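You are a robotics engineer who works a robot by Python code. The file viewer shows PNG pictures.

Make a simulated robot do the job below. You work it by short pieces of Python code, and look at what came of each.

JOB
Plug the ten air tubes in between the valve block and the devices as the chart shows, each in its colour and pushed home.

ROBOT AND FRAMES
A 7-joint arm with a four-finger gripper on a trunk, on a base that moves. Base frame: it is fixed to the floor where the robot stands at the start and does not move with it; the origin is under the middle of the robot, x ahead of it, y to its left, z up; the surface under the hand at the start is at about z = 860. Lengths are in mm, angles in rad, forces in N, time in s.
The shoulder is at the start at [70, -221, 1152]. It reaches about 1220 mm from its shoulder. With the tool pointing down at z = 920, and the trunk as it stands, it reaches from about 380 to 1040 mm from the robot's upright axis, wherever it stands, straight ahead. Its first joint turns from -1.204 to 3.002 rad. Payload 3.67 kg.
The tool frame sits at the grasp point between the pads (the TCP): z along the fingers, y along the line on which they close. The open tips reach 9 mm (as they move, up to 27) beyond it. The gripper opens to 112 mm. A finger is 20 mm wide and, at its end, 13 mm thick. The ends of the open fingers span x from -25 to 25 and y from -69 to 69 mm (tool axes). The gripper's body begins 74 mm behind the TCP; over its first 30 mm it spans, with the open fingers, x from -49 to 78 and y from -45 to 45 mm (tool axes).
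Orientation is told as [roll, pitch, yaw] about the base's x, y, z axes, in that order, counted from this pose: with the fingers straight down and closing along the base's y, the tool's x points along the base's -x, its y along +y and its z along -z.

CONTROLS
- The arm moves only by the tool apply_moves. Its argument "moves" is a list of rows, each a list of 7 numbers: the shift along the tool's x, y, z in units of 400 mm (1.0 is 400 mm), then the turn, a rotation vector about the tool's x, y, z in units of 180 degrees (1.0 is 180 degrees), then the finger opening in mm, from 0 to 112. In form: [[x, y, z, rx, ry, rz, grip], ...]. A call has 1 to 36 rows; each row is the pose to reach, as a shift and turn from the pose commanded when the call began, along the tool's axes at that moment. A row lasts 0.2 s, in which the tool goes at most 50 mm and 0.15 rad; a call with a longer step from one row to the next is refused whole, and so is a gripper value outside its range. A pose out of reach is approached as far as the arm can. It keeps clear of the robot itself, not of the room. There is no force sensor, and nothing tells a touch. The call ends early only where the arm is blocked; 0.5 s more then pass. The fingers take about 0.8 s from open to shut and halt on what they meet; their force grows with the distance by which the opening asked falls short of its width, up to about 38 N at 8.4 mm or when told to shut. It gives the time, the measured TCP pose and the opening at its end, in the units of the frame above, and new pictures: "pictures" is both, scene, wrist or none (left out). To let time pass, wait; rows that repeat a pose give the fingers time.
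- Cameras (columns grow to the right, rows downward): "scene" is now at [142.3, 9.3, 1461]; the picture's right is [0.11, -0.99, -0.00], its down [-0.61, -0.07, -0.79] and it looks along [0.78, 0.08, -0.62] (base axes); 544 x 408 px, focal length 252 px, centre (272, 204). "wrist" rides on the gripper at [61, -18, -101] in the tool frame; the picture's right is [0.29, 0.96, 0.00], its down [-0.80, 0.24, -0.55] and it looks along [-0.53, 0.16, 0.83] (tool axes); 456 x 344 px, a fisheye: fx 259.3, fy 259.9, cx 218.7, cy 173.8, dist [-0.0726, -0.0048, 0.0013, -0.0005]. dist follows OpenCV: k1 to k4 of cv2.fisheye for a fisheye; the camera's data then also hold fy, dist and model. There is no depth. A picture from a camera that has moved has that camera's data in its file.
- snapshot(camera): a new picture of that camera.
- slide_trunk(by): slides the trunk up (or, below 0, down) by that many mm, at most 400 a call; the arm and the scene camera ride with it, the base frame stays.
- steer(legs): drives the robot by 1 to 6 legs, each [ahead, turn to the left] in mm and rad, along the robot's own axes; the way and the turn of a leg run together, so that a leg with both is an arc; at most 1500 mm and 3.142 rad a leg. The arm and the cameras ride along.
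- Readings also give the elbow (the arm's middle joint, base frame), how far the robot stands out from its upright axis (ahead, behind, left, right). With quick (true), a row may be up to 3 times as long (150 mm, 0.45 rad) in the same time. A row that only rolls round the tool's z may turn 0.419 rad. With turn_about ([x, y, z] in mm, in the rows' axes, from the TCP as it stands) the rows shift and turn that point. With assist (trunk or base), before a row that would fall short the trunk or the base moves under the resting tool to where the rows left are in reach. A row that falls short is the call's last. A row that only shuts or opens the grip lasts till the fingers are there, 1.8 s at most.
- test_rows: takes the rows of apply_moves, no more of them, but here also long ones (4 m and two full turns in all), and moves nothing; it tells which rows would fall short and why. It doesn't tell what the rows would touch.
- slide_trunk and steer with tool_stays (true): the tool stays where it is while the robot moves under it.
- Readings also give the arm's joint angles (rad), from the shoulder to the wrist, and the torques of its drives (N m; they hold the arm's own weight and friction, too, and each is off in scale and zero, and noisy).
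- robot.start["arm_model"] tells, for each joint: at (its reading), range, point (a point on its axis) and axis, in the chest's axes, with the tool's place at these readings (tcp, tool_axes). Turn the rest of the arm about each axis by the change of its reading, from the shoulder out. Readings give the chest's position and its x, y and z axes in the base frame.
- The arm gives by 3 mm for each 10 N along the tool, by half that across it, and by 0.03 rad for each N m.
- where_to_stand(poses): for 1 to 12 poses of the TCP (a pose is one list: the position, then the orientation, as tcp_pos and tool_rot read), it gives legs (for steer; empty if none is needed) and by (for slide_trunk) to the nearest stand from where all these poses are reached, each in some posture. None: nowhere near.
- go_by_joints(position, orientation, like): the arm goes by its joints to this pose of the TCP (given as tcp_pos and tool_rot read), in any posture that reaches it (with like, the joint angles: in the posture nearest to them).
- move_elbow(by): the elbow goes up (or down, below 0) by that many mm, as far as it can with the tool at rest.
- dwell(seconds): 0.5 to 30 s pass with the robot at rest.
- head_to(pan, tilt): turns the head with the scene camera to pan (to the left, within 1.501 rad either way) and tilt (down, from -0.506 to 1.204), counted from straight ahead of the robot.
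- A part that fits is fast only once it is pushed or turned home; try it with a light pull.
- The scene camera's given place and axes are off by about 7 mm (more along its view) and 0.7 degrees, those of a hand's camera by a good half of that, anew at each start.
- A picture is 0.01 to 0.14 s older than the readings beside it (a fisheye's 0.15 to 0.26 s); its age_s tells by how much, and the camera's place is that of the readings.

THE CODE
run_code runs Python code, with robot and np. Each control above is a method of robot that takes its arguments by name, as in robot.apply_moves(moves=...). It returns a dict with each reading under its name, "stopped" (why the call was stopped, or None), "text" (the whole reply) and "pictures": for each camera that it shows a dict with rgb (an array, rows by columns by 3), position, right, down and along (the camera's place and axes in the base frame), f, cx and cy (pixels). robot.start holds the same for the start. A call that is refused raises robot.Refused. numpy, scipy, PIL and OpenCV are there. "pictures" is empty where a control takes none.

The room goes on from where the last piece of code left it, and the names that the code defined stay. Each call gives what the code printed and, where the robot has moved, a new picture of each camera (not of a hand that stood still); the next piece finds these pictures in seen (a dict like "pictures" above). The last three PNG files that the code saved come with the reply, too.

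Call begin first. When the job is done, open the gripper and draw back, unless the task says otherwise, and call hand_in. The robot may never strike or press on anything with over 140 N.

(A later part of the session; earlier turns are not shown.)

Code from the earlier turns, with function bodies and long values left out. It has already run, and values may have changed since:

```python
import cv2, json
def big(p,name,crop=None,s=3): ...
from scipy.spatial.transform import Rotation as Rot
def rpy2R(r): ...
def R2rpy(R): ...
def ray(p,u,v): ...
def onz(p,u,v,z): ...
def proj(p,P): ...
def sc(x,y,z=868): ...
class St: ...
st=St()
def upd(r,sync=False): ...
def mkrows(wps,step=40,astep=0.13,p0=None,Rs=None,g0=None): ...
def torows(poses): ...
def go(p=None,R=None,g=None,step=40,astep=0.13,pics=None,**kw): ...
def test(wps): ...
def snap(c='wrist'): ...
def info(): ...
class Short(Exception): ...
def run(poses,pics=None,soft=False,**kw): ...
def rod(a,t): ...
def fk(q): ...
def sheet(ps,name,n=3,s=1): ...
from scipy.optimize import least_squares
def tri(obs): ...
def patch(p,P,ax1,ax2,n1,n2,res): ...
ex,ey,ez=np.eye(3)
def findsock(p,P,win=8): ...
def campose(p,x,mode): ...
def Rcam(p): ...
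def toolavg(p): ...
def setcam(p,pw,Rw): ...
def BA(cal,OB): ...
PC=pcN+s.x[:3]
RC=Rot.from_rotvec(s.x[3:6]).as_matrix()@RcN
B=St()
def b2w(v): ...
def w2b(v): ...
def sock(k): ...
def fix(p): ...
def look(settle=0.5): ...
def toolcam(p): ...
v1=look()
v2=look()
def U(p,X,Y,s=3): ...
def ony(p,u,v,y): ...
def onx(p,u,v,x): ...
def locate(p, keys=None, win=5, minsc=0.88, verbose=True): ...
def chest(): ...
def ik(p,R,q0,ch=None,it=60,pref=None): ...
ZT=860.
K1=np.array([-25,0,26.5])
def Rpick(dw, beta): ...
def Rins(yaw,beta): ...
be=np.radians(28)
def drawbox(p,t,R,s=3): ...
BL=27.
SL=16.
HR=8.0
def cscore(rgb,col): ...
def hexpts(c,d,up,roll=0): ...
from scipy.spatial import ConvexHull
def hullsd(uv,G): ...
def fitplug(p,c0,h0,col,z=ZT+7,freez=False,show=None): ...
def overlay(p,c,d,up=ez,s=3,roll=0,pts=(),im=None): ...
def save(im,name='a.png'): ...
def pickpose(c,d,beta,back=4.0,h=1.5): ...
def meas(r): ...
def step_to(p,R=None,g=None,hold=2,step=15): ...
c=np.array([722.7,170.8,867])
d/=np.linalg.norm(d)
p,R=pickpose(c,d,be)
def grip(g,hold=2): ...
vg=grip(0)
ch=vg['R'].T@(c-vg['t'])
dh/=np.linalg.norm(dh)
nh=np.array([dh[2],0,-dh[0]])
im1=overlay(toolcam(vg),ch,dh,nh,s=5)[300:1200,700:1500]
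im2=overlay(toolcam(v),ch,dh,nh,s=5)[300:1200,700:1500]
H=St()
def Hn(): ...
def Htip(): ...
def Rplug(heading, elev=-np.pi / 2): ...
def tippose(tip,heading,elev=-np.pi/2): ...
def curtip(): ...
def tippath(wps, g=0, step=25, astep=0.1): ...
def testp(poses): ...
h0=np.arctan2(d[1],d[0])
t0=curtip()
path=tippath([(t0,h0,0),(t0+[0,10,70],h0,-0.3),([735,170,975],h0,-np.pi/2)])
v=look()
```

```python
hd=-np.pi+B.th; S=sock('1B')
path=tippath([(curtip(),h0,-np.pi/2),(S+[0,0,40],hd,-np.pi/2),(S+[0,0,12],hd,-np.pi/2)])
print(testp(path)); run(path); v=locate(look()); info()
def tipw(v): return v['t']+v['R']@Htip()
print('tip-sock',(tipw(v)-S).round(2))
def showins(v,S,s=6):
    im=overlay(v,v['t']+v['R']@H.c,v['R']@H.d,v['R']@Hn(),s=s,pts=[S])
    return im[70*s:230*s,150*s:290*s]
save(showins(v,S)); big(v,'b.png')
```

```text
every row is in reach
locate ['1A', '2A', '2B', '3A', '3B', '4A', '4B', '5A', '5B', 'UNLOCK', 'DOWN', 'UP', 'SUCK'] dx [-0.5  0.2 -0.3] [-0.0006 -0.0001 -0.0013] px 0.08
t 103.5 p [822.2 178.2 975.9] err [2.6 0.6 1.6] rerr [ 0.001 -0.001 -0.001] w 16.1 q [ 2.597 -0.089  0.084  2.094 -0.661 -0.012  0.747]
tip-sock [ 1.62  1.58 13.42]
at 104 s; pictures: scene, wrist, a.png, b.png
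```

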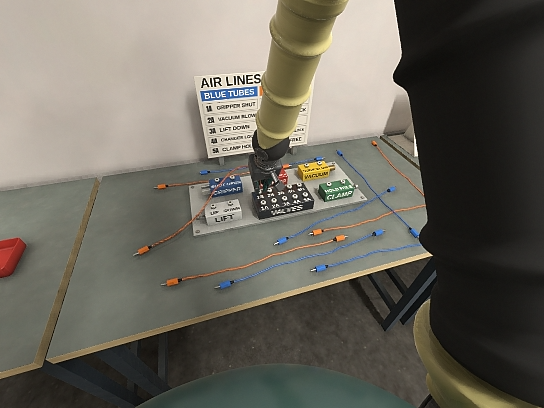

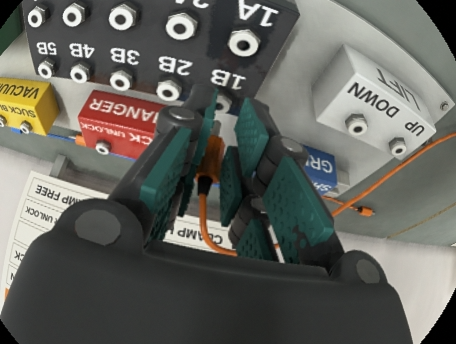

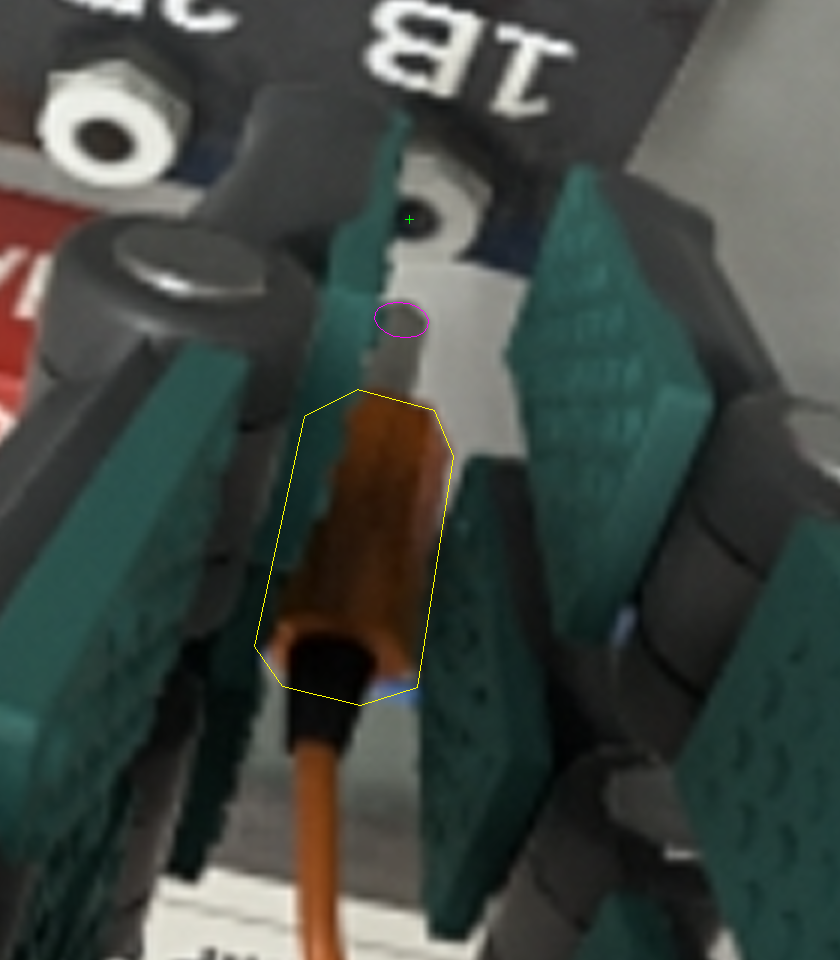

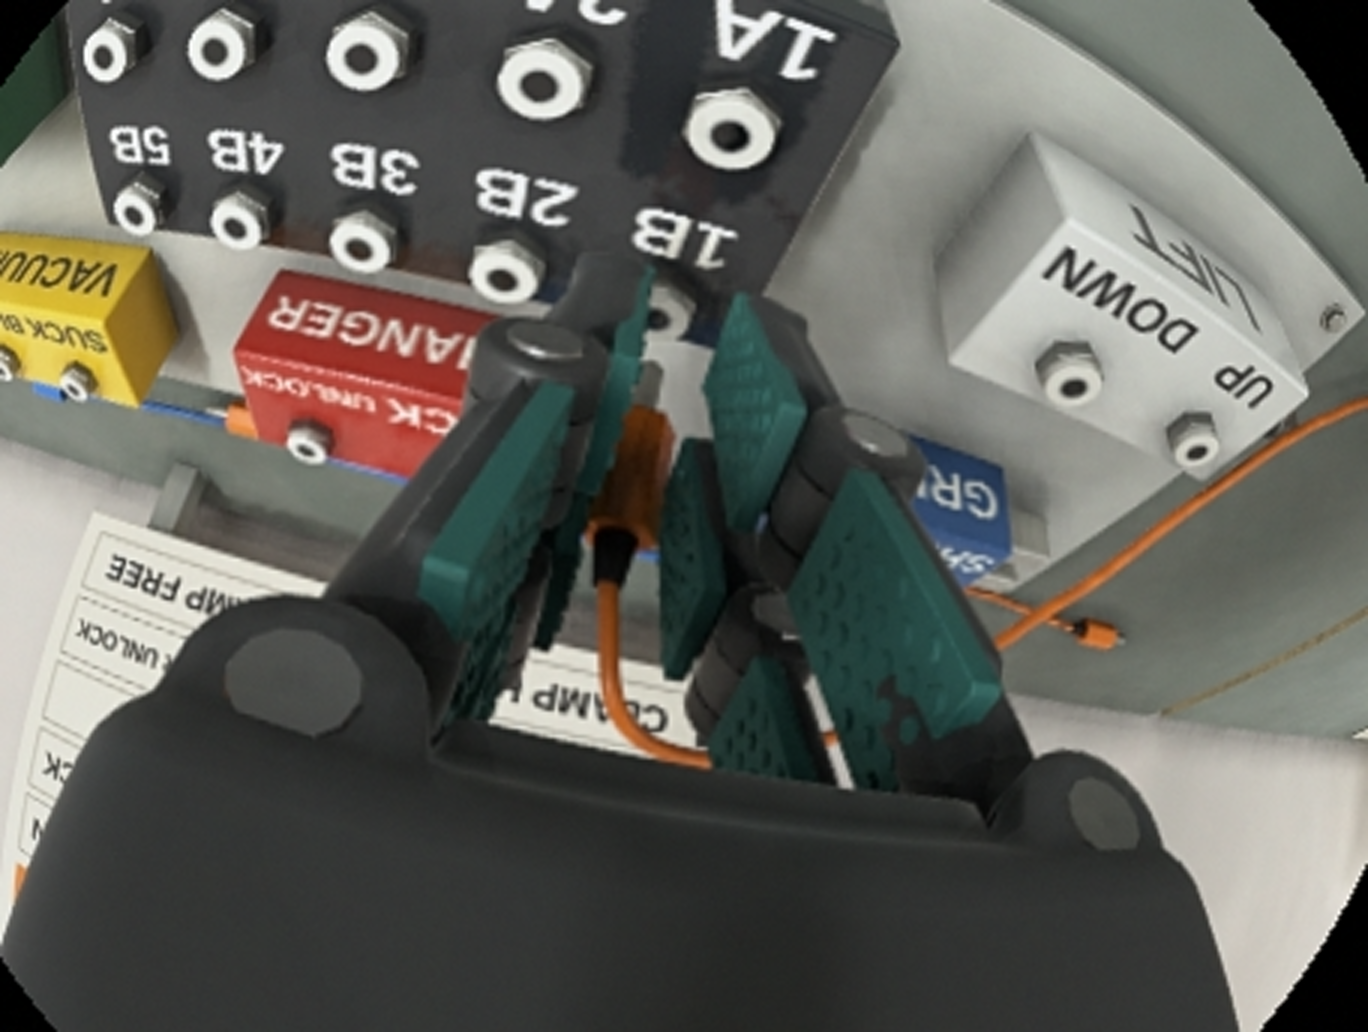

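```python
H.c[1]=-0.3
def force(tau0,pt=None):
    cp,cR=chest(); a,Ra,ps,axs=fk(st.q); P=a+Ra@(Htip() if pt is None else pt)
    J=np.cross(axs,P-ps)/1000@cR.T   # 7x3
    w=1/np.array([.6,.6,.5,.35,.07,.07,.07])
    A=np.vstack([J*w[:,None],np.eye(3)/15]); b=np.r_[-(st.tau-tau0)*w,0,0,0]
    return np.linalg.lstsq(A,b,rcond=None)[0]
def tauavg(n=4):
    ts=[]
    for i in range(n): r=robot.dwell(seconds=0.5); ts.append(r['joint torques'])
    return np.mean(ts,0)
def servo(S,hgt,n=5,tol=0.45,verbose=True):
    for i in range(n):
        v=locate(look(0.5),verbose=False); e=tipw(v)-(S+[0,0,hgt])
        if verbose: print('servo',v['n'],e.round(2))
        if np.hypot(e[0],e[1])<tol and abs(e[2])<1.2: break
        if i<n-1: step_to(st.cp-e*np.array([0.85,0.85,0.85]))
    return v,e
v,e=servo(S,3)
save(showins(v,S))
```

```text
servo 13 [ 1.67  1.23 10.39]
servo 12 [ 0.94 -0.35  1.98]
servo 12 [ 0.07 -0.26  0.77]
at 106 s; pictures: scene, wrist, a.png
```

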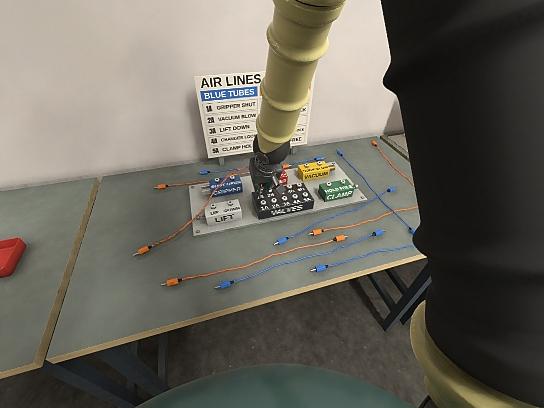

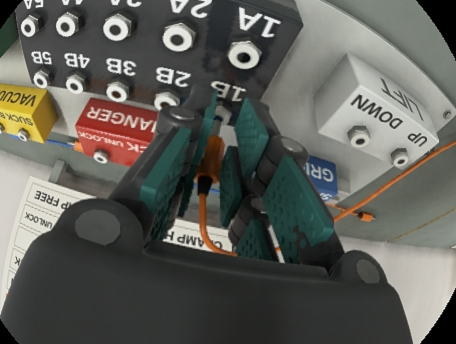

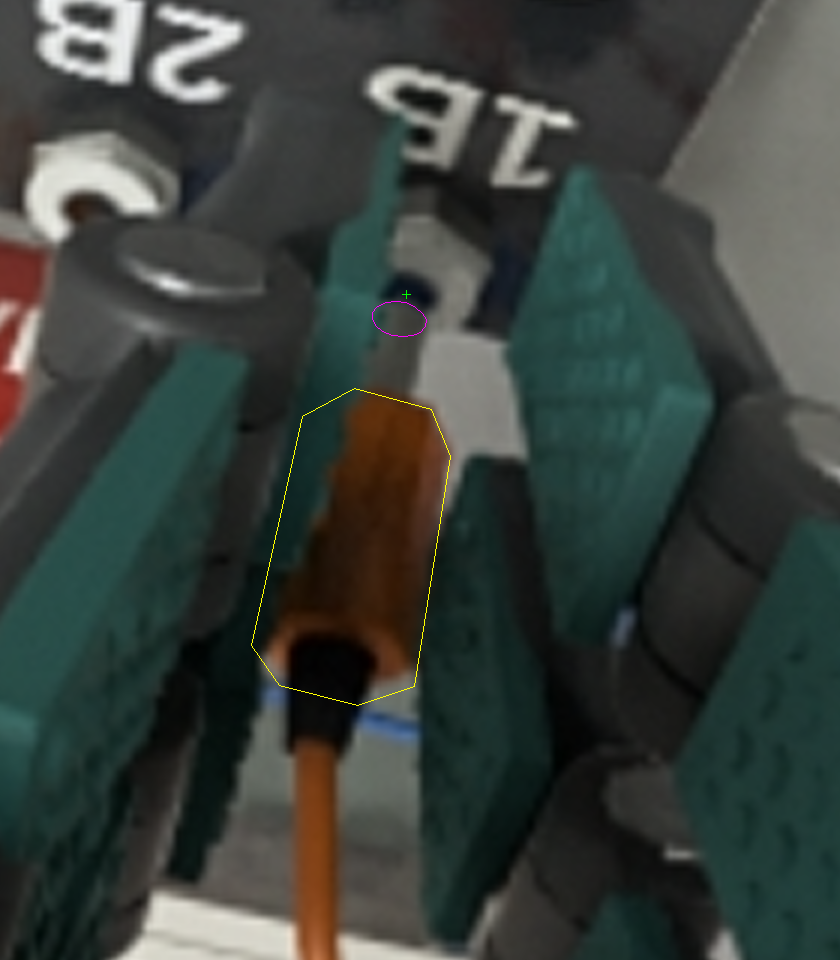

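```python
tau0=tauavg(); pc0_=st.cp.copy(); z0=(tipw(v)-S)[2]; ims=[]
for dz in range(2,22,2):
    v=locate(step_to(pc0_-[0,0,dz],hold=3),verbose=False); F=force(tau0)
    e=tipw(v)-S
    print(dz,'tip',e.round(1),'lag',round(e[2]-(z0-dz),1),'F',F.round(1),st.w,v['n'])
    ims.append(showins(v,S,3))
    if e[2]-(z0-dz)>3.5 or np.linalg.norm(F)>20: break
sheet(ims,'a.png',5)
```

```text
2 tip [0.2 0.8 0.6] lag -1.2 F [ 1.4  1.  -2.4] 16.1 12
4 tip [ 0.3  0.7 -0.6] lag -0.4 F [ 2.1 -0.5 -1.6] 16.1 12
6 tip [ 0.9  0.2 -2.2] lag -0.0 F [ 1.1 -0.2  2.3] 16.1 12
8 tip [ 0.5  0.1 -5. ] lag -0.8 F [ 4.7 -1.6  0.3] 16.1 12
10 tip [-0.2  0.1 -6.3] lag -0.0 F [ 6.  -1.  -0.1] 16.1 12
12 tip [-0.2  0.2 -8.6] lag -0.4 F [ 4.2 -0.9  2. ] 16.1 12
14 tip [-0.2  0.1 -9.6] lag 0.6 F [4.5 0.9 1.7] 16.1 12
16 tip [ -0.2   0.1 -10.3] lag 1.9 F [3.7 0.9 3.9] 16.1 12
18 tip [ -0.2   0.1 -11. ] lag 3.2 F [ 2.6 -0.4  6.3] 16.1 12
20 tip [ -0.2   0.1 -11.6] lag 4.6 F [ 1.4 -0.3  8.3] 16.1 11
at 118 s; pictures: scene, wrist
```

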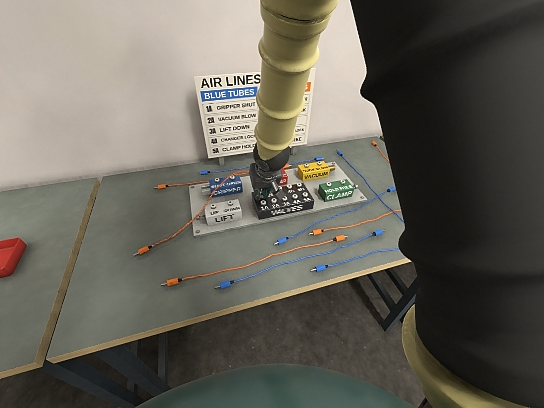

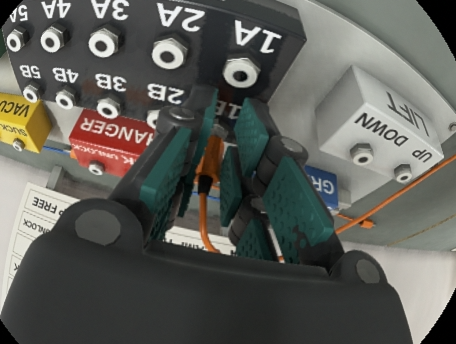

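```python
for dz in range(22,36,2):
    v=locate(step_to(pc0_-[0,0,dz],hold=3),verbose=False); F=force(tau0)
    e=tipw(v)-S
    print(dz,'tip',e.round(1),'lag',round(e[2]-(z0-dz),1),'F',F.round(1),st.w,v['n'],'K2',(v['t']+v['R']@[25,0,26.5])[2].round(1))
    if e[2]-(z0-dz)>11 or np.linalg.norm(F)>28: break
save(showins(v,S))
```

```text
22 tip [ -0.1   0.1 -12.7] lag 5.5 F [ 1.2 -0.   8.3] 16.1 10 K2 914.0
24 tip [  0.2   0.2 -16.3] lag 3.9 F [ 1.6 -1.5  8.4] 16.1 12 K2 910.4
26 tip [  0.3   0.2 -16.3] lag 5.9 F [ 1.6 -0.3 10.9] 16.1 12 K2 910.3
28 tip [  0.5   0.2 -16.4] lag 7.8 F [ 3.8 -1.3 15.9] 16.1 12 K2 910.1
30 tip [  0.5   0.2 -16.4] lag 9.8 F [ 3.1 -1.4 19.2] 16.1 12 K2 910.1
32 tip [  0.5   0.2 -16.4] lag 11.8 F [ 3.6 -0.9 21.1] 16.1 12 K2 910.1
at 123 s; pictures: scene, wrist, a.png
```

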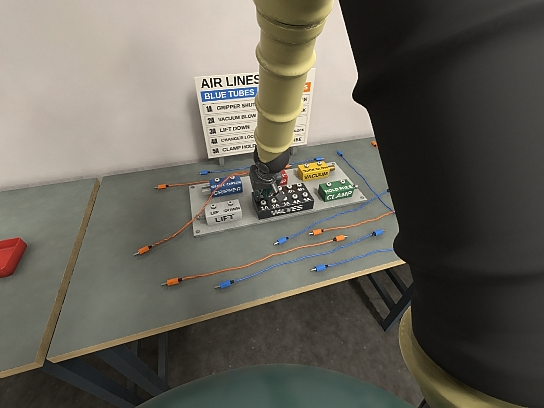

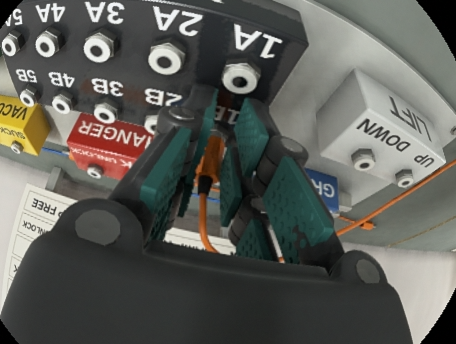

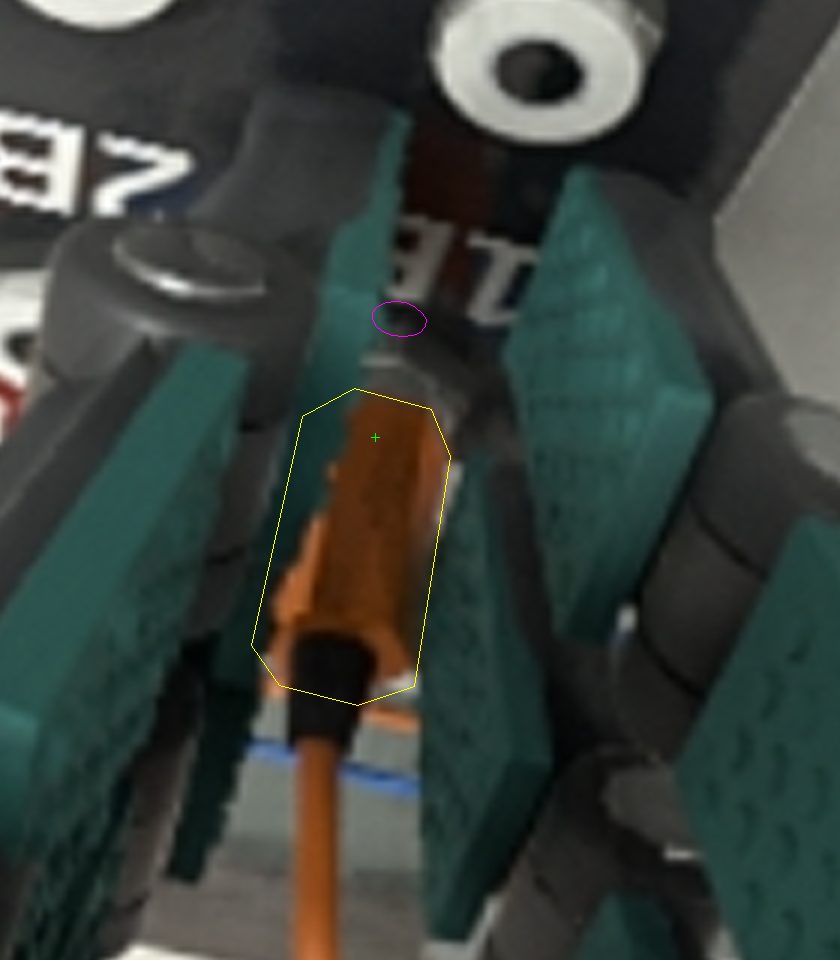

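```python
for dz in (20,17,15):
    v=locate(step_to(pc0_-[0,0,dz],hold=3),verbose=False); F=force(tau0); e=tipw(v)-S
    print(dz,'tip',e.round(1),'lag',round(e[2]-(z0-dz),1),'F',F.round(1))
step_to(pc0_-[0,0,19.5]); v=grip(26); print(st.w)
hv=np.array([np.cos(hd),np.sin(hd),0])
step_to(st.cp+hv*12+[0,0,14]); v=locate(step_to(st.cp+hv*25+[0,0,15]))
save(overlay(v,S+[0,0,BL/2],-ez,hv))
go(st.cp+hv*40+[0,0,70]); go([700,0,1100],rpy2R([0,0,0]))
big(snap('scene'),'b.png',(60,80,400,320),4)
```

```text
20 tip [  0.4   0.2 -16.4] lag -0.2 F [ 1.  -0.   2.6]
17 tip [  0.4   0.2 -16.4] lag -3.2 F [ 4.3  1.5 -5.6]
15 tip [  0.3   0.2 -16.4] lag -5.2 F [ 3.5  0.4 -6.9]
25.6
locate ['1A', '2A', '3A', '3B', '4A', '4B', '5A', '5B', 'UNLOCK', 'DOWN', 'UP', 'SUCK'] dx [ 0.6 -0.2  0.1] [-0.0009 -0.0015 -0.0005] px 0.09
at 132 s; pictures: scene, wrist, a.png, b.png
```

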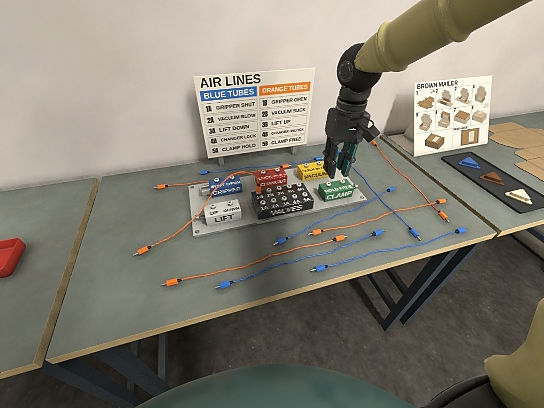

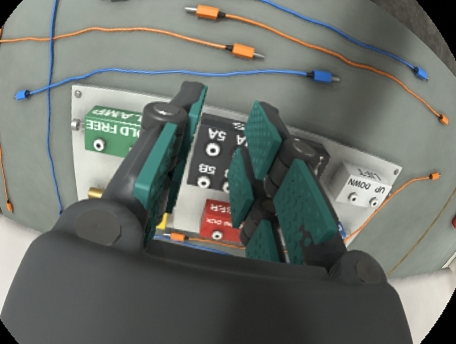

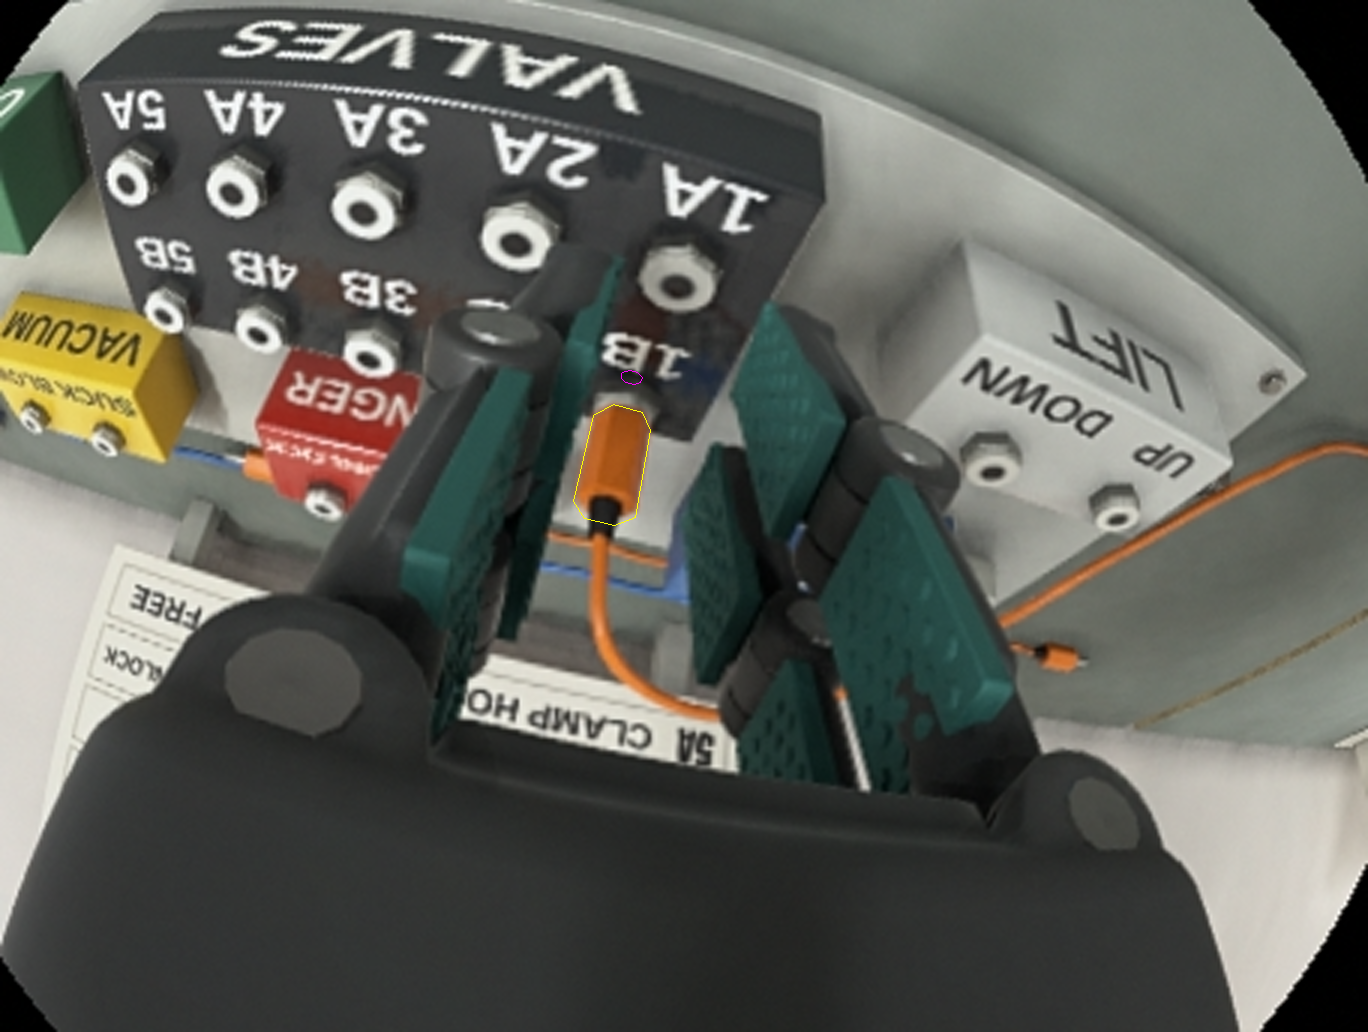

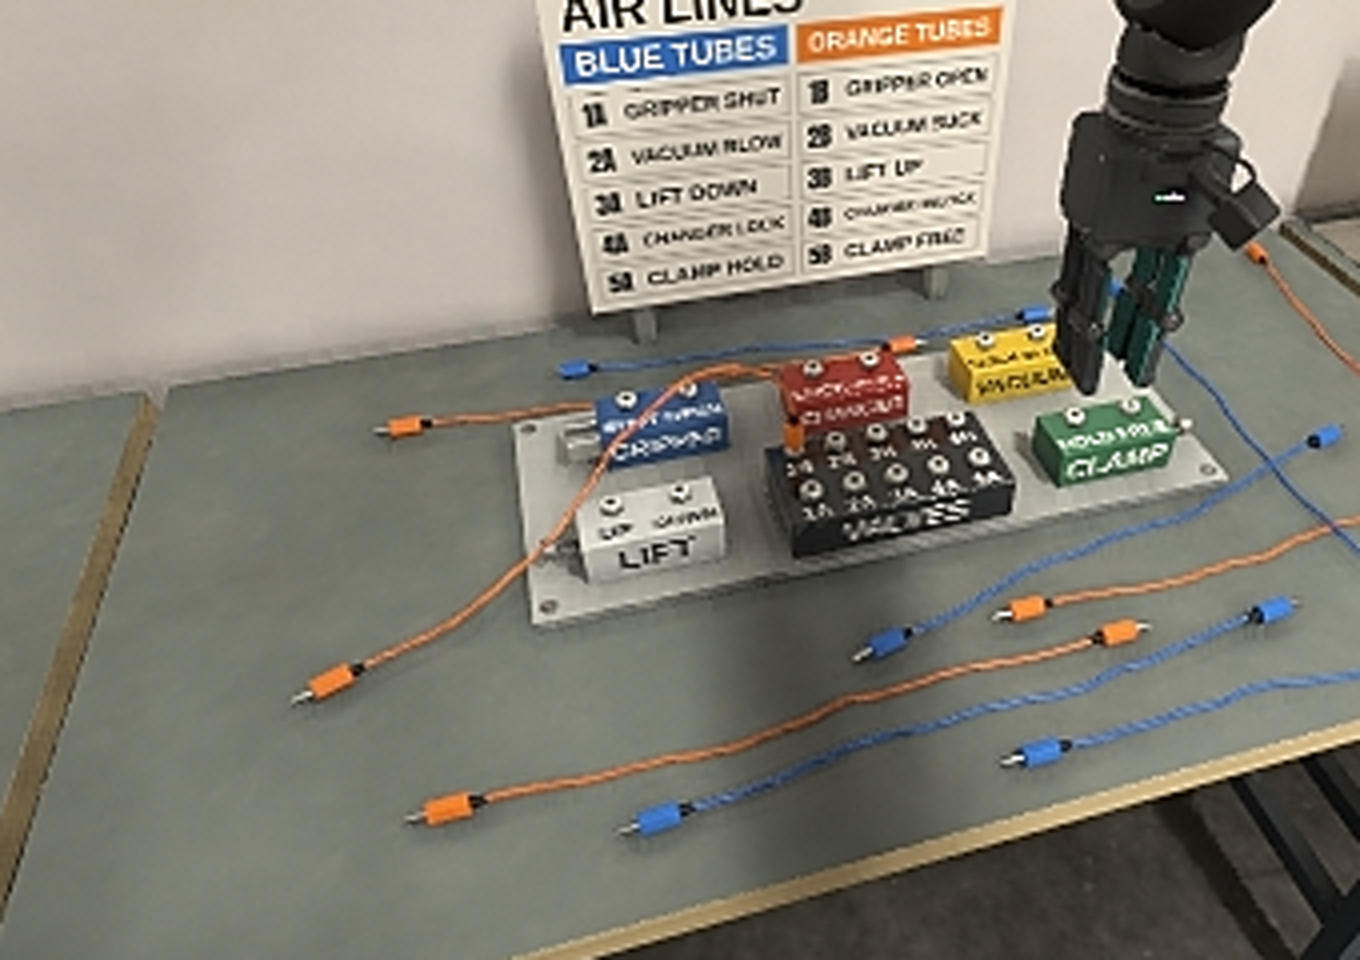

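```python
def blobs(p,col,z=ZT+7,res=1.0,box=(480,1180,-480,780)):
    cx,cy=(box[0]+box[1])/2,(box[2]+box[3])/2
    im,uv=patch(p,np.array([cx,cy,z]),-ey,-ex,int((box[3]-box[2])/res),int((box[1]-box[0])/res),res)
    return im
def ortho(p,z=ZT+7,res=1.0,box=(480,1180,-480,780),grid=100):
    im=blobs(p,None,z,res,box).copy()
    for x in range(int(np.ceil(box[0]/grid))*grid,box[1],grid):
        v=int((box[1]-x)/res); cv2.putText(im,str(x),(2,v+4),0,0.45,(255,255,0))
        for y in range(int(np.ceil(box[2]/grid))*grid,box[3],grid):
            u=int((box[3]-y)/res); cv2.drawMarker(im,(u,v),(255,255,255),cv2.MARKER_CROSS,7,1)
    for y in range(int(np.ceil(box[2]/grid))*grid,box[3],grid): cv2.putText(im,str(y),(int((box[3]-y)/res)-14,im.shape[0]-5),0,0.45,(255,255,0))
    return im
save(ortho(snap('scene')),'a.png')
print(test([([760,400,1100],rpy2R([0,-0.1,0.8]),60),([740,520,1000],rpy2R([0,-0.2,0.8]),60)]))
```

```text
every row is in reach
at 132 s; pictures: scene, wrist, a.png
```

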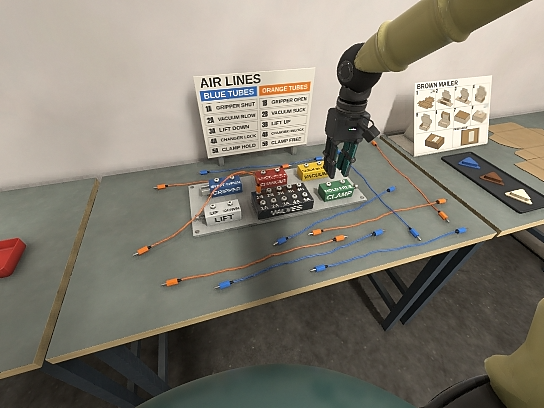

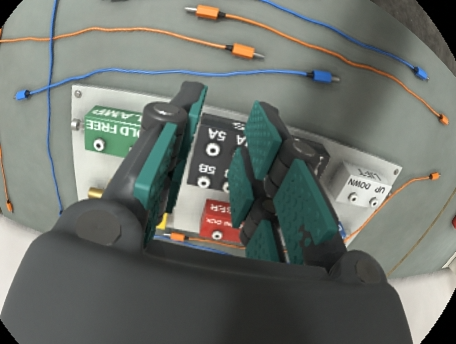

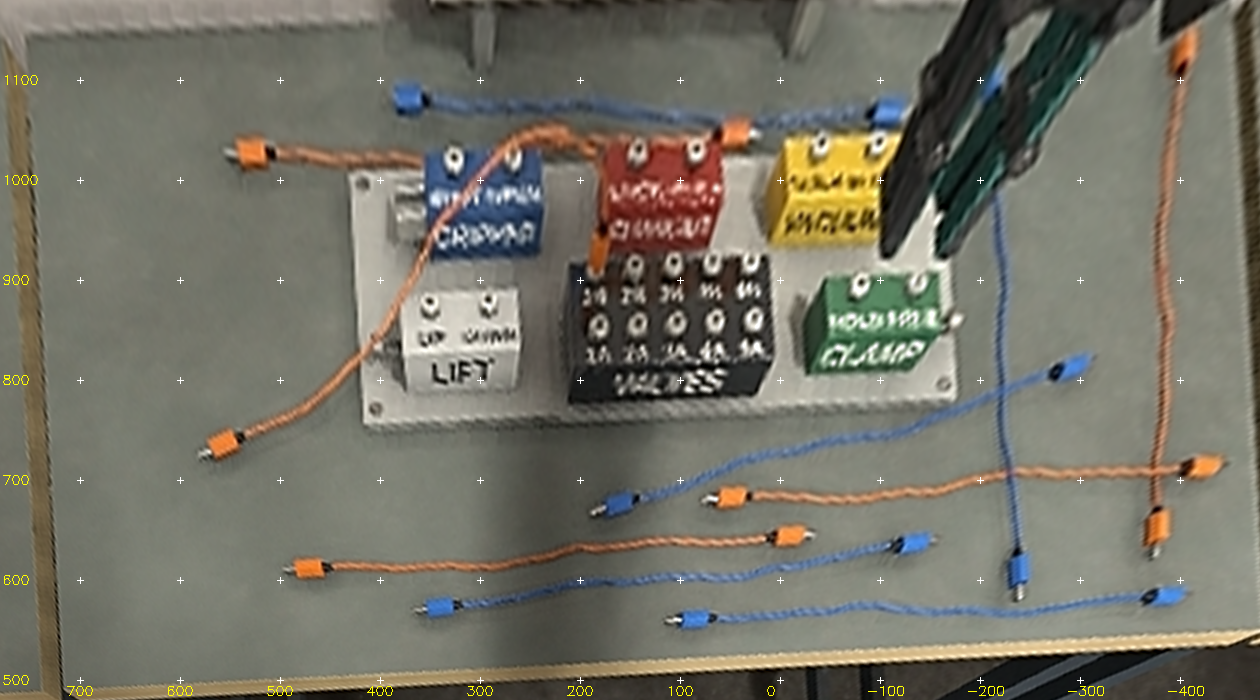

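```python
def cyl(c,d,up,a0,a1,r0,r1):
    s=np.cross(up,d); a=np.arange(10)*np.pi/5; ring=np.cos(a)[:,None]*s+np.sin(a)[:,None]*up
    return np.vstack([c+d*a0+ring*r0,c+d*a1+ring*r1])
def dvec(h,e): 
    hv=np.array([np.cos(h),np.sin(h),0]); return np.cos(e)*hv+np.sin(e)*ez,-np.sin(e)*hv+np.cos(e)*ez
def cs2(rgb,col):
    f=rgb.astype(np.float32); r,g,b=f[...,0],f[...,1],f[...,2]
    if col=='o': return np.clip(((r-b)/(r+b+20)-0.04)/0.46,0,1)*np.clip((r-g)/(r+g+20)/0.06,0,1)
    return np.clip(((b-r)/(r+b+20)-0.0)/0.44,0,1)*np.clip((b-g)/(b+g+20)/0.06,0,1)
def hexp(c,d,up,roll,L,Rr):
    s=np.cross(up,d); a=np.arange(6)*np.pi/3+roll
    ring=Rr*(np.cos(a)[:,None]*s+np.sin(a)[:,None]*up)
    return np.vstack([c+ring-d*L/2,c+ring+d*L/2])
def fitmv(ps,c0,h0,col,e0=0,dims=False,ontable=True,sigs=(3,1.3,0.7)):
    Ss=[cs2(p['rgb'],col) for p in ps]; x=np.array([*c0,h0,e0,0.0,BL,HR]+[0.2]*len(ps)+[0,0]*len(ps),float); nv=len(ps)
    for sig in sigs:
        RO=[]
        d,up=dvec(x[3],x[4])
        for p,S_ in zip(ps,Ss):
            uv=proj(p,hexp(x[:3],d,up,x[5],x[6],x[7])); m=int(3+3*sig)
            u0,v0=np.maximum(uv.min(0).astype(int)-m,0);u1,v1_=np.minimum(uv.max(0).astype(int)+m,[S_.shape[1]-1,S_.shape[0]-1])
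            G=np.stack(np.meshgrid(np.arange(u0,u1+1),np.arange(v0,v1_+1)),-1).astype(float)
            Sb=cv2.GaussianBlur(S_,(0,0),sig) if sig>1 else S_
            Wt=(hullsd(proj(p,cyl(x[:3],d,up,-BL/2,-BL/2-30,4.2,5)),G)>0.7)&(hullsd(proj(p,cyl(x[:3],d,up,BL/2,BL/2+16,3,3)),G)>0.7)&(hullsd(uv,G)<2+2*sig)
            if sig>2: Wt[:]=True
            RO.append((G[Wt],Sb[v0:v1_+1,u0:u1+1][Wt]))
        def f(x):
            d,up=dvec(x[3],x[4]); P=hexp(x[:3],d,up,x[5],x[6],x[7]); out=[]
            for i,(p,(G,T)) in enumerate(zip(ps,RO)):
                uv=proj(p,P)+x[8+nv+2*i:10+nv+2*i]
                out.append(1/(1+np.exp(np.clip((hullsd(uv,G)-x[8+i])/(sig*0.65),-30,30)))-T)
            zr=ZT+6.9+abs(x[4])*13
            out.append([(x[2]-zr)*(1.0 if ontable else 0.02),x[4]*(3 if sig<2 else 50),x[5]*(1 if sig<2 else 20),(x[6]-BL)*(0.05 if dims else 30),(x[7]-HR)*(0.05 if dims else 30)])
            out.append((x[8:8+nv]-0.2)*2); out.append(x[8+nv:]*0.5)
            return np.concatenate(out)
        s=least_squares(f,x,x_scale=[1,1,1,.05,.05,.2,1,1]+[1]*(3*nv),max_nfev=25,loss='soft_l1',f_scale=0.35); x=s.x
    return x,np.sqrt(np.mean(s.fun**2))
np.set_printoptions(suppress=True,precision=3,linewidth=160)
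print(fitmv([v1,v2],[722.6,171,867],-np.pi/2,'o',dims=True))
print(fitmv([v1,v2],[722.6,171,867],-np.pi/2,'o',dims=True,ontable=False))
c=np.array([735,558,867.]); h=np.radians(115); d,_=dvec(h,0)
p,R=pickpose(c,d,be)
path=mkrows([([740,300,1130],rpy2R([0,0.5,-0.6]),44),(p+[0,0,150],R,44),(p+[0,0,70],R,44)])
print(testp(path))
```

```text
(array([722.512, 170.798, 867.214,  -1.56 ,   0.024,   0.12 ,  26.098,   7.9  ,   0.21 ,   0.204,   0.547,   0.166,  -0.633,  -0.254]), np.float64(0.052593590938624896))
(array([722.525, 170.806, 867.167,  -1.56 ,   0.024,   0.12 ,  26.105,   7.903,   0.21 ,   0.204,   0.553,   0.154,  -0.641,  -0.242]), np.float64(0.052573743925528174))
every row is in reach
at 132 s; pictures: scene, wrist
```

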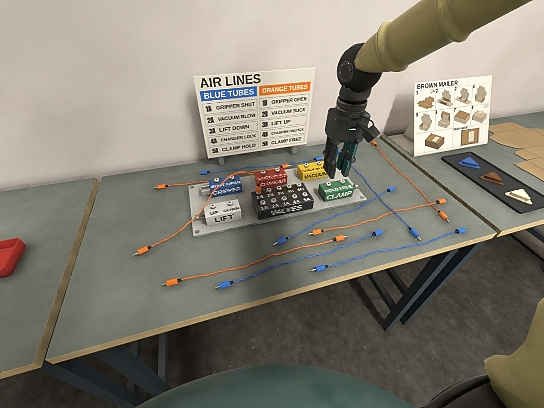

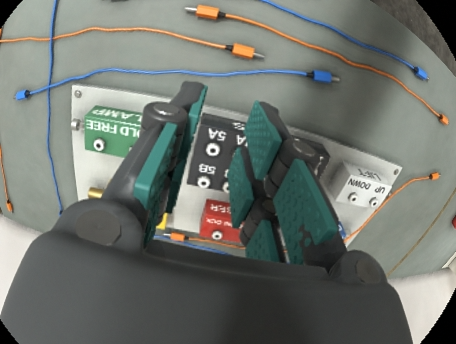

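```python
BL=26.
def findblob(p,c,col,z=ZT+7,rad=45):
    im,_=patch(p,np.array([c[0],c[1],z]),ex,ey,4*rad+1,4*rad+1,0.5)
    m=(cs2(im,col)>0.5).astype(np.uint8); m=cv2.morphologyEx(m,cv2.MORPH_OPEN,cv2.getStructuringElement(cv2.MORPH_ELLIPSE,(21,21)))
    n,lab,stt,cen=cv2.connectedComponentsWithStats(m)
    if n<2: return None
    i=1+np.argmin(np.linalg.norm(cen[1:]-2*rad,axis=1))
    return np.array([c[0]+(cen[i,0]-2*rad)*0.5,c[1]+(cen[i,1]-2*rad)*0.5,z])
def crop(im,p,P,s,hw=45):
    u,v=proj(p,P); u=int(np.clip(u,hw,456-hw));v=int(np.clip(v,hw,344-hw)); return im[(v-hw)*s:(v+hw)*s,(u-hw)*s:(u+hw)*s]
def showfit(vs,x,s=5):
    d,up=dvec(x[3],x[4]); return np.hstack([crop(overlay(v,x[:3],d,up,s=s,roll=x[5]),v,x[:3],s) for v in vs])
run(path); vA=look(); info()
c1=findblob(vA,c,'o'); print(c1)
sd=np.cross(ez,d)
p,R=pickpose(c1,d,be)
for off in (-110,110):
    pp_=p+sd*off+[0,0,60]; print(off,proj(setcam(vA,pp_+R@PC,R@RC),c1))
go(p+sd*115+[0,0,60]); vB=look()
x,e=fitmv([vA,vB],c1,h,'o'); print(x,e)
save(showfit([vA,vB],x),'a.png'); sheet([vA,vB],'b.png',2,1.5)
```

```text
t 137.1 p [747.1 544.1 964.5] err [ 5.5  0.3 -1.5] rerr [0.002 0.001 0.   ] w 43.7 q [ 2.077  0.134  0.688  1.667  0.616 -0.794  0.983]
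[725.545 543.338 867.   ]
-110 [ 69.391 162.78 ]
110 [309.925 221.854]
[725.777 542.282 867.603   1.975  -0.062  -0.051  26.      7.999   0.09   -7.832   0.223   0.196  -0.499  -0.04 ] 0.41478591579369967
at 139 s; pictures: scene, wrist, a.png, b.png
```

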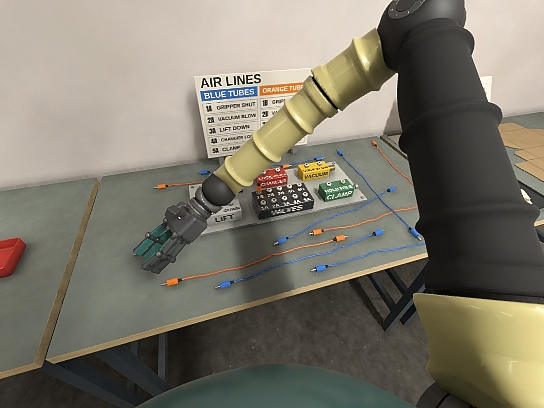

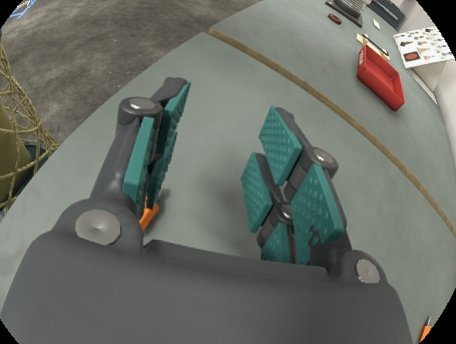

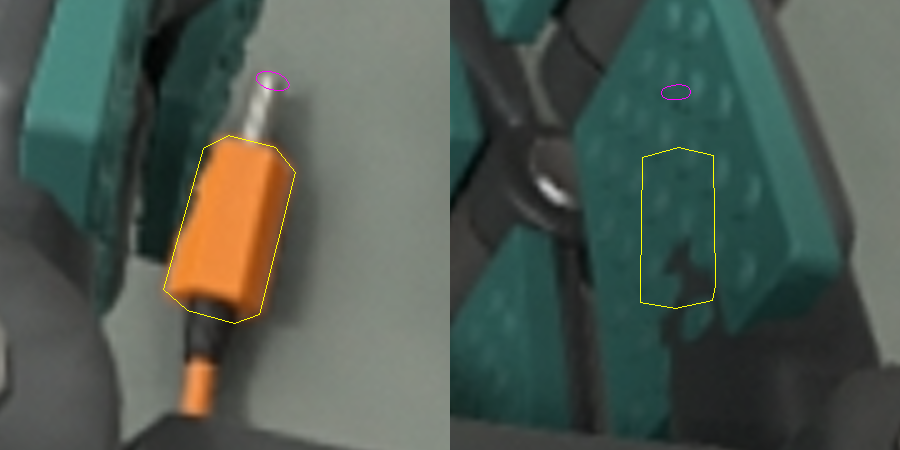

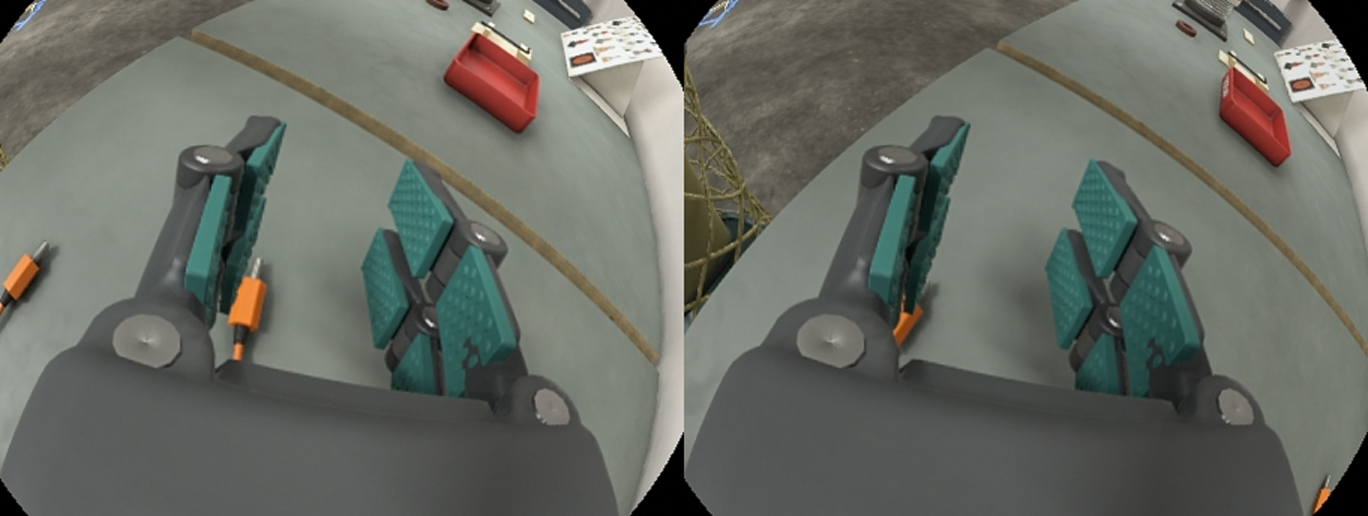

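```python
def hover(c,h,beta,up=55,backoff=25,dyaw=0):
    d,_=dvec(h+dyaw,0); p,R=pickpose(c,d,beta); return p+[0,0,up]-d*backoff+np.cross(ez,d)*6,R
c=x[:3].copy(); h=x[3]
go(*hover(c,h,np.radians(45),60,20,0.8)); vB=look()
go(*hover(c,h,be)); vA=look(); info()
x,e=fitmv([vA,vB],c,h,'o'); print(x,e)
save(showfit([vA,vB],x),'a.png'); big(snap('scene'),'b.png',(60,80,400,320),4)
```

```text
t 143.5 p [740.2 501.7 950.1] err [ 3.9 -0.8 -0.9] rerr [-0.    -0.002  0.004] w 43.7 q [ 2.084  0.201  0.658  1.74   0.616 -0.764  0.935]
[725.608 541.93  867.697   2.015  -0.065   0.013  25.999   8.002   0.268   0.439  -0.16    0.494   0.353  -0.125] 0.048244761238732004
at 143 s; pictures: scene, wrist, a.png, b.png
```

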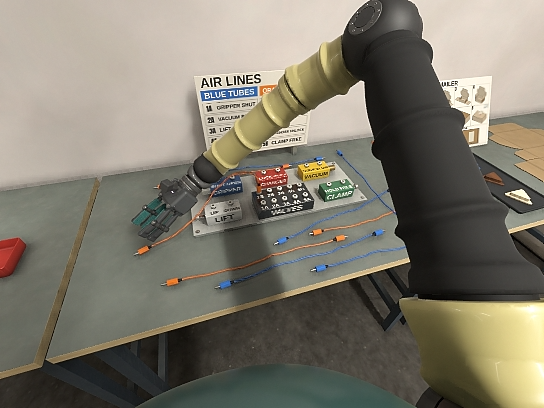

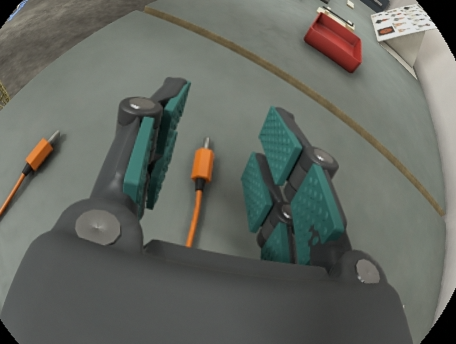

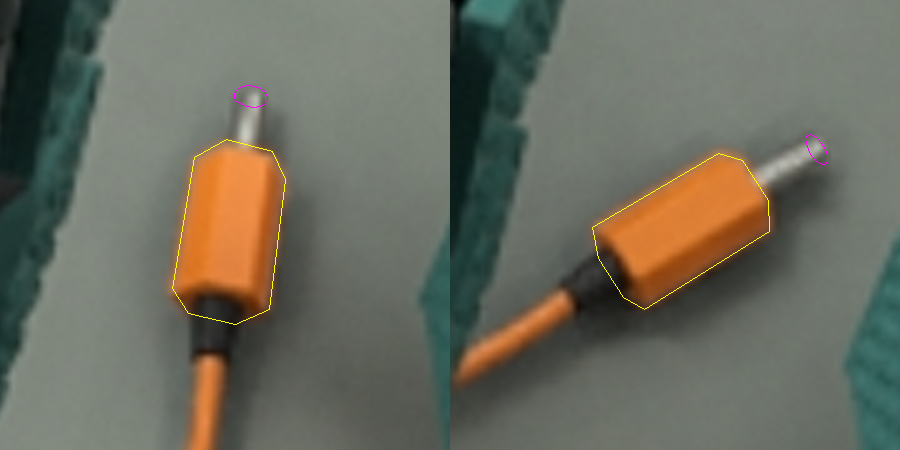

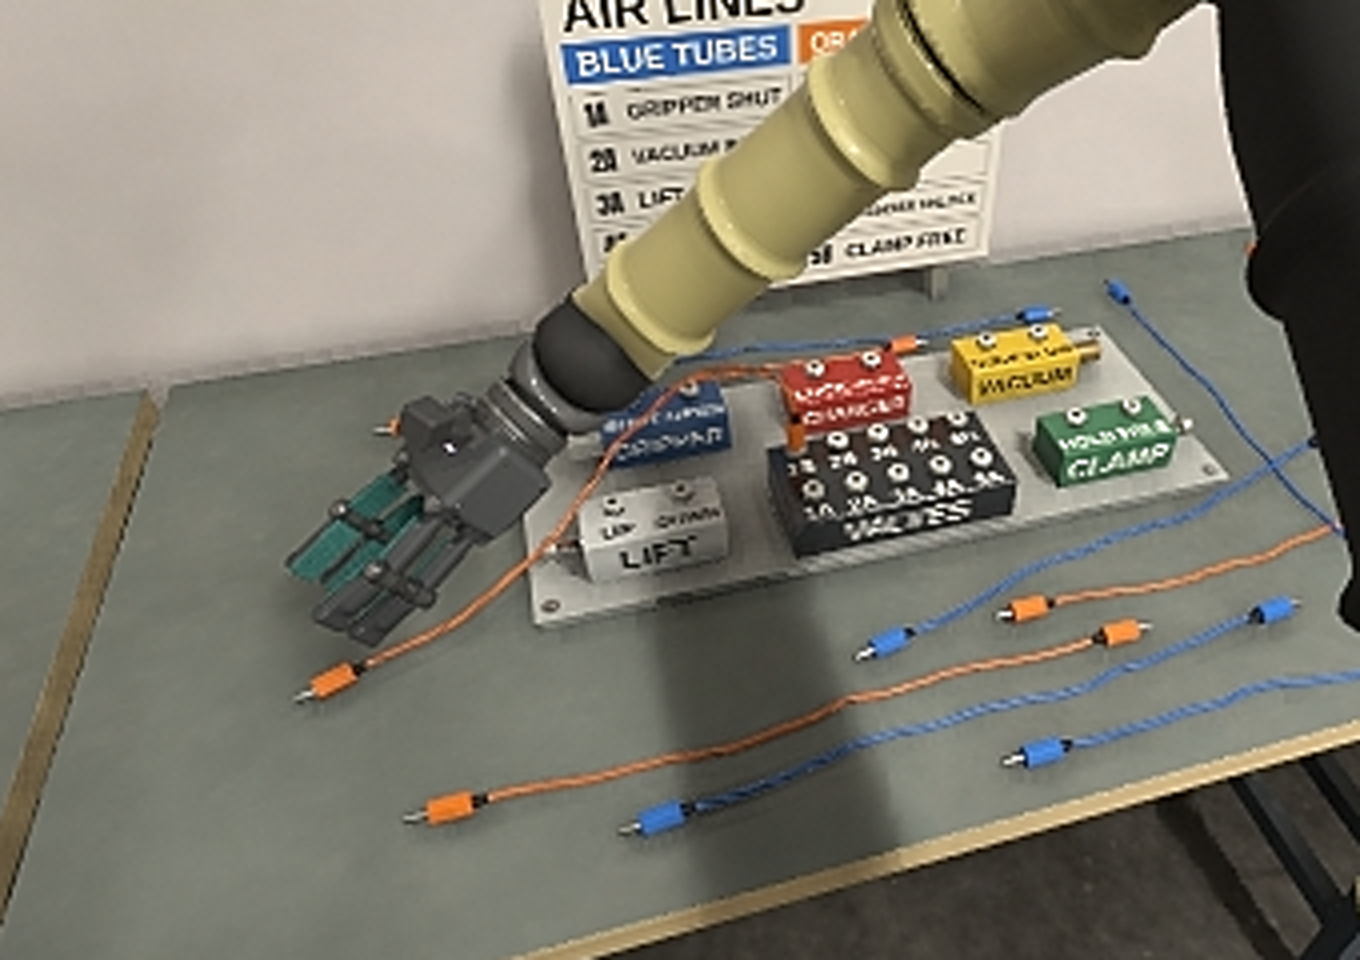

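```python
def fit1(v,x,col):
    return fitmv([v],x[:3],x[3],col,e0=x[4],sigs=(2.1,1.3,0.7))
def showhand(v,s=5):
    im=overlay(toolcam(v),H.c,H.d,Hn(),s=s,roll=H.roll)
    I=lambda uv:np.round((uv+.5)*s-.5).astype(np.int32)
    uv=proj(toolcam(v),cyl(H.c,H.d,Hn(),-BL/2,-BL/2-9,3.9,3.0)); cv2.polylines(im,[I(uv[ConvexHull(uv).vertices])],True,(0,255,255),1)
    return im[90*s:220*s,165*s:265*s]
def grasp(x,col,beta,gopen=30,back=4.0):
    d,_=dvec(x[3],0); p,R=pickpose(x[:3],d,beta,back,h=1.6)
    go(p+[0,0,22]-d*4,R,gopen,step=20)
    v=step_to(p+[0,0,10],R,gopen,hold=3); off=v['t']-st.cp
    x,e=fit1(v,x,col); print('fit',x[:6],round(e,3),'off',off)
    d,_=dvec(x[3],0); p,R=pickpose(x[:3],d,beta,back,h=1.6)
    v=step_to(p+[0,0,3]-off*0.8,R,hold=3)
    for i in range(4):
        er=v['t']-p
        if i>0 and abs(er[2])<0.7 and np.linalg.norm(er[:2])<1.3: break
        v=step_to(st.cp-er*0.85,R,hold=3)
    x,e=fit1(v,x,col); print('fit',x[:6],round(e,3),'err',v['t']-p)
    im0=crop(overlay(v,x[:3],*dvec(x[3],x[4]),s=5,roll=x[5]),v,x[:3],5,65)
    dw,_=dvec(x[3],x[4]); ch=v['R'].T@(x[:3]-v['t']); dh=v['R'].T@dw; print('in hand',ch,dh)
    vg=grip(0)
    ch[1]=-0.3; dh[1]=0; dh/=np.linalg.norm(dh); H.c=ch;H.d=dh;H.col=col;H.roll=0;H.h=x[3];H.e=x[4]
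    v=step_to(st.cp+[0,0,25]); print('width',st.w)
    save(np.hstack([im0,showhand(vg),showhand(v)]),'g.png')
    return v
v=grasp(x,'o',be)
```

```text
fit [726.156 542.335 867.397   2.004  -0.037  -0.021] 0.088 off [4.414 1.066 0.375]
fit [725.04  543.004 866.962   1.993  -0.009  -0.003] 0.1 err [-0.276  0.594 -0.533]
in hand [-17.751  -0.799  27.614] [0.461 0.008 0.888]
width 16.0
at 150 s; pictures: scene, wrist, g.png
```

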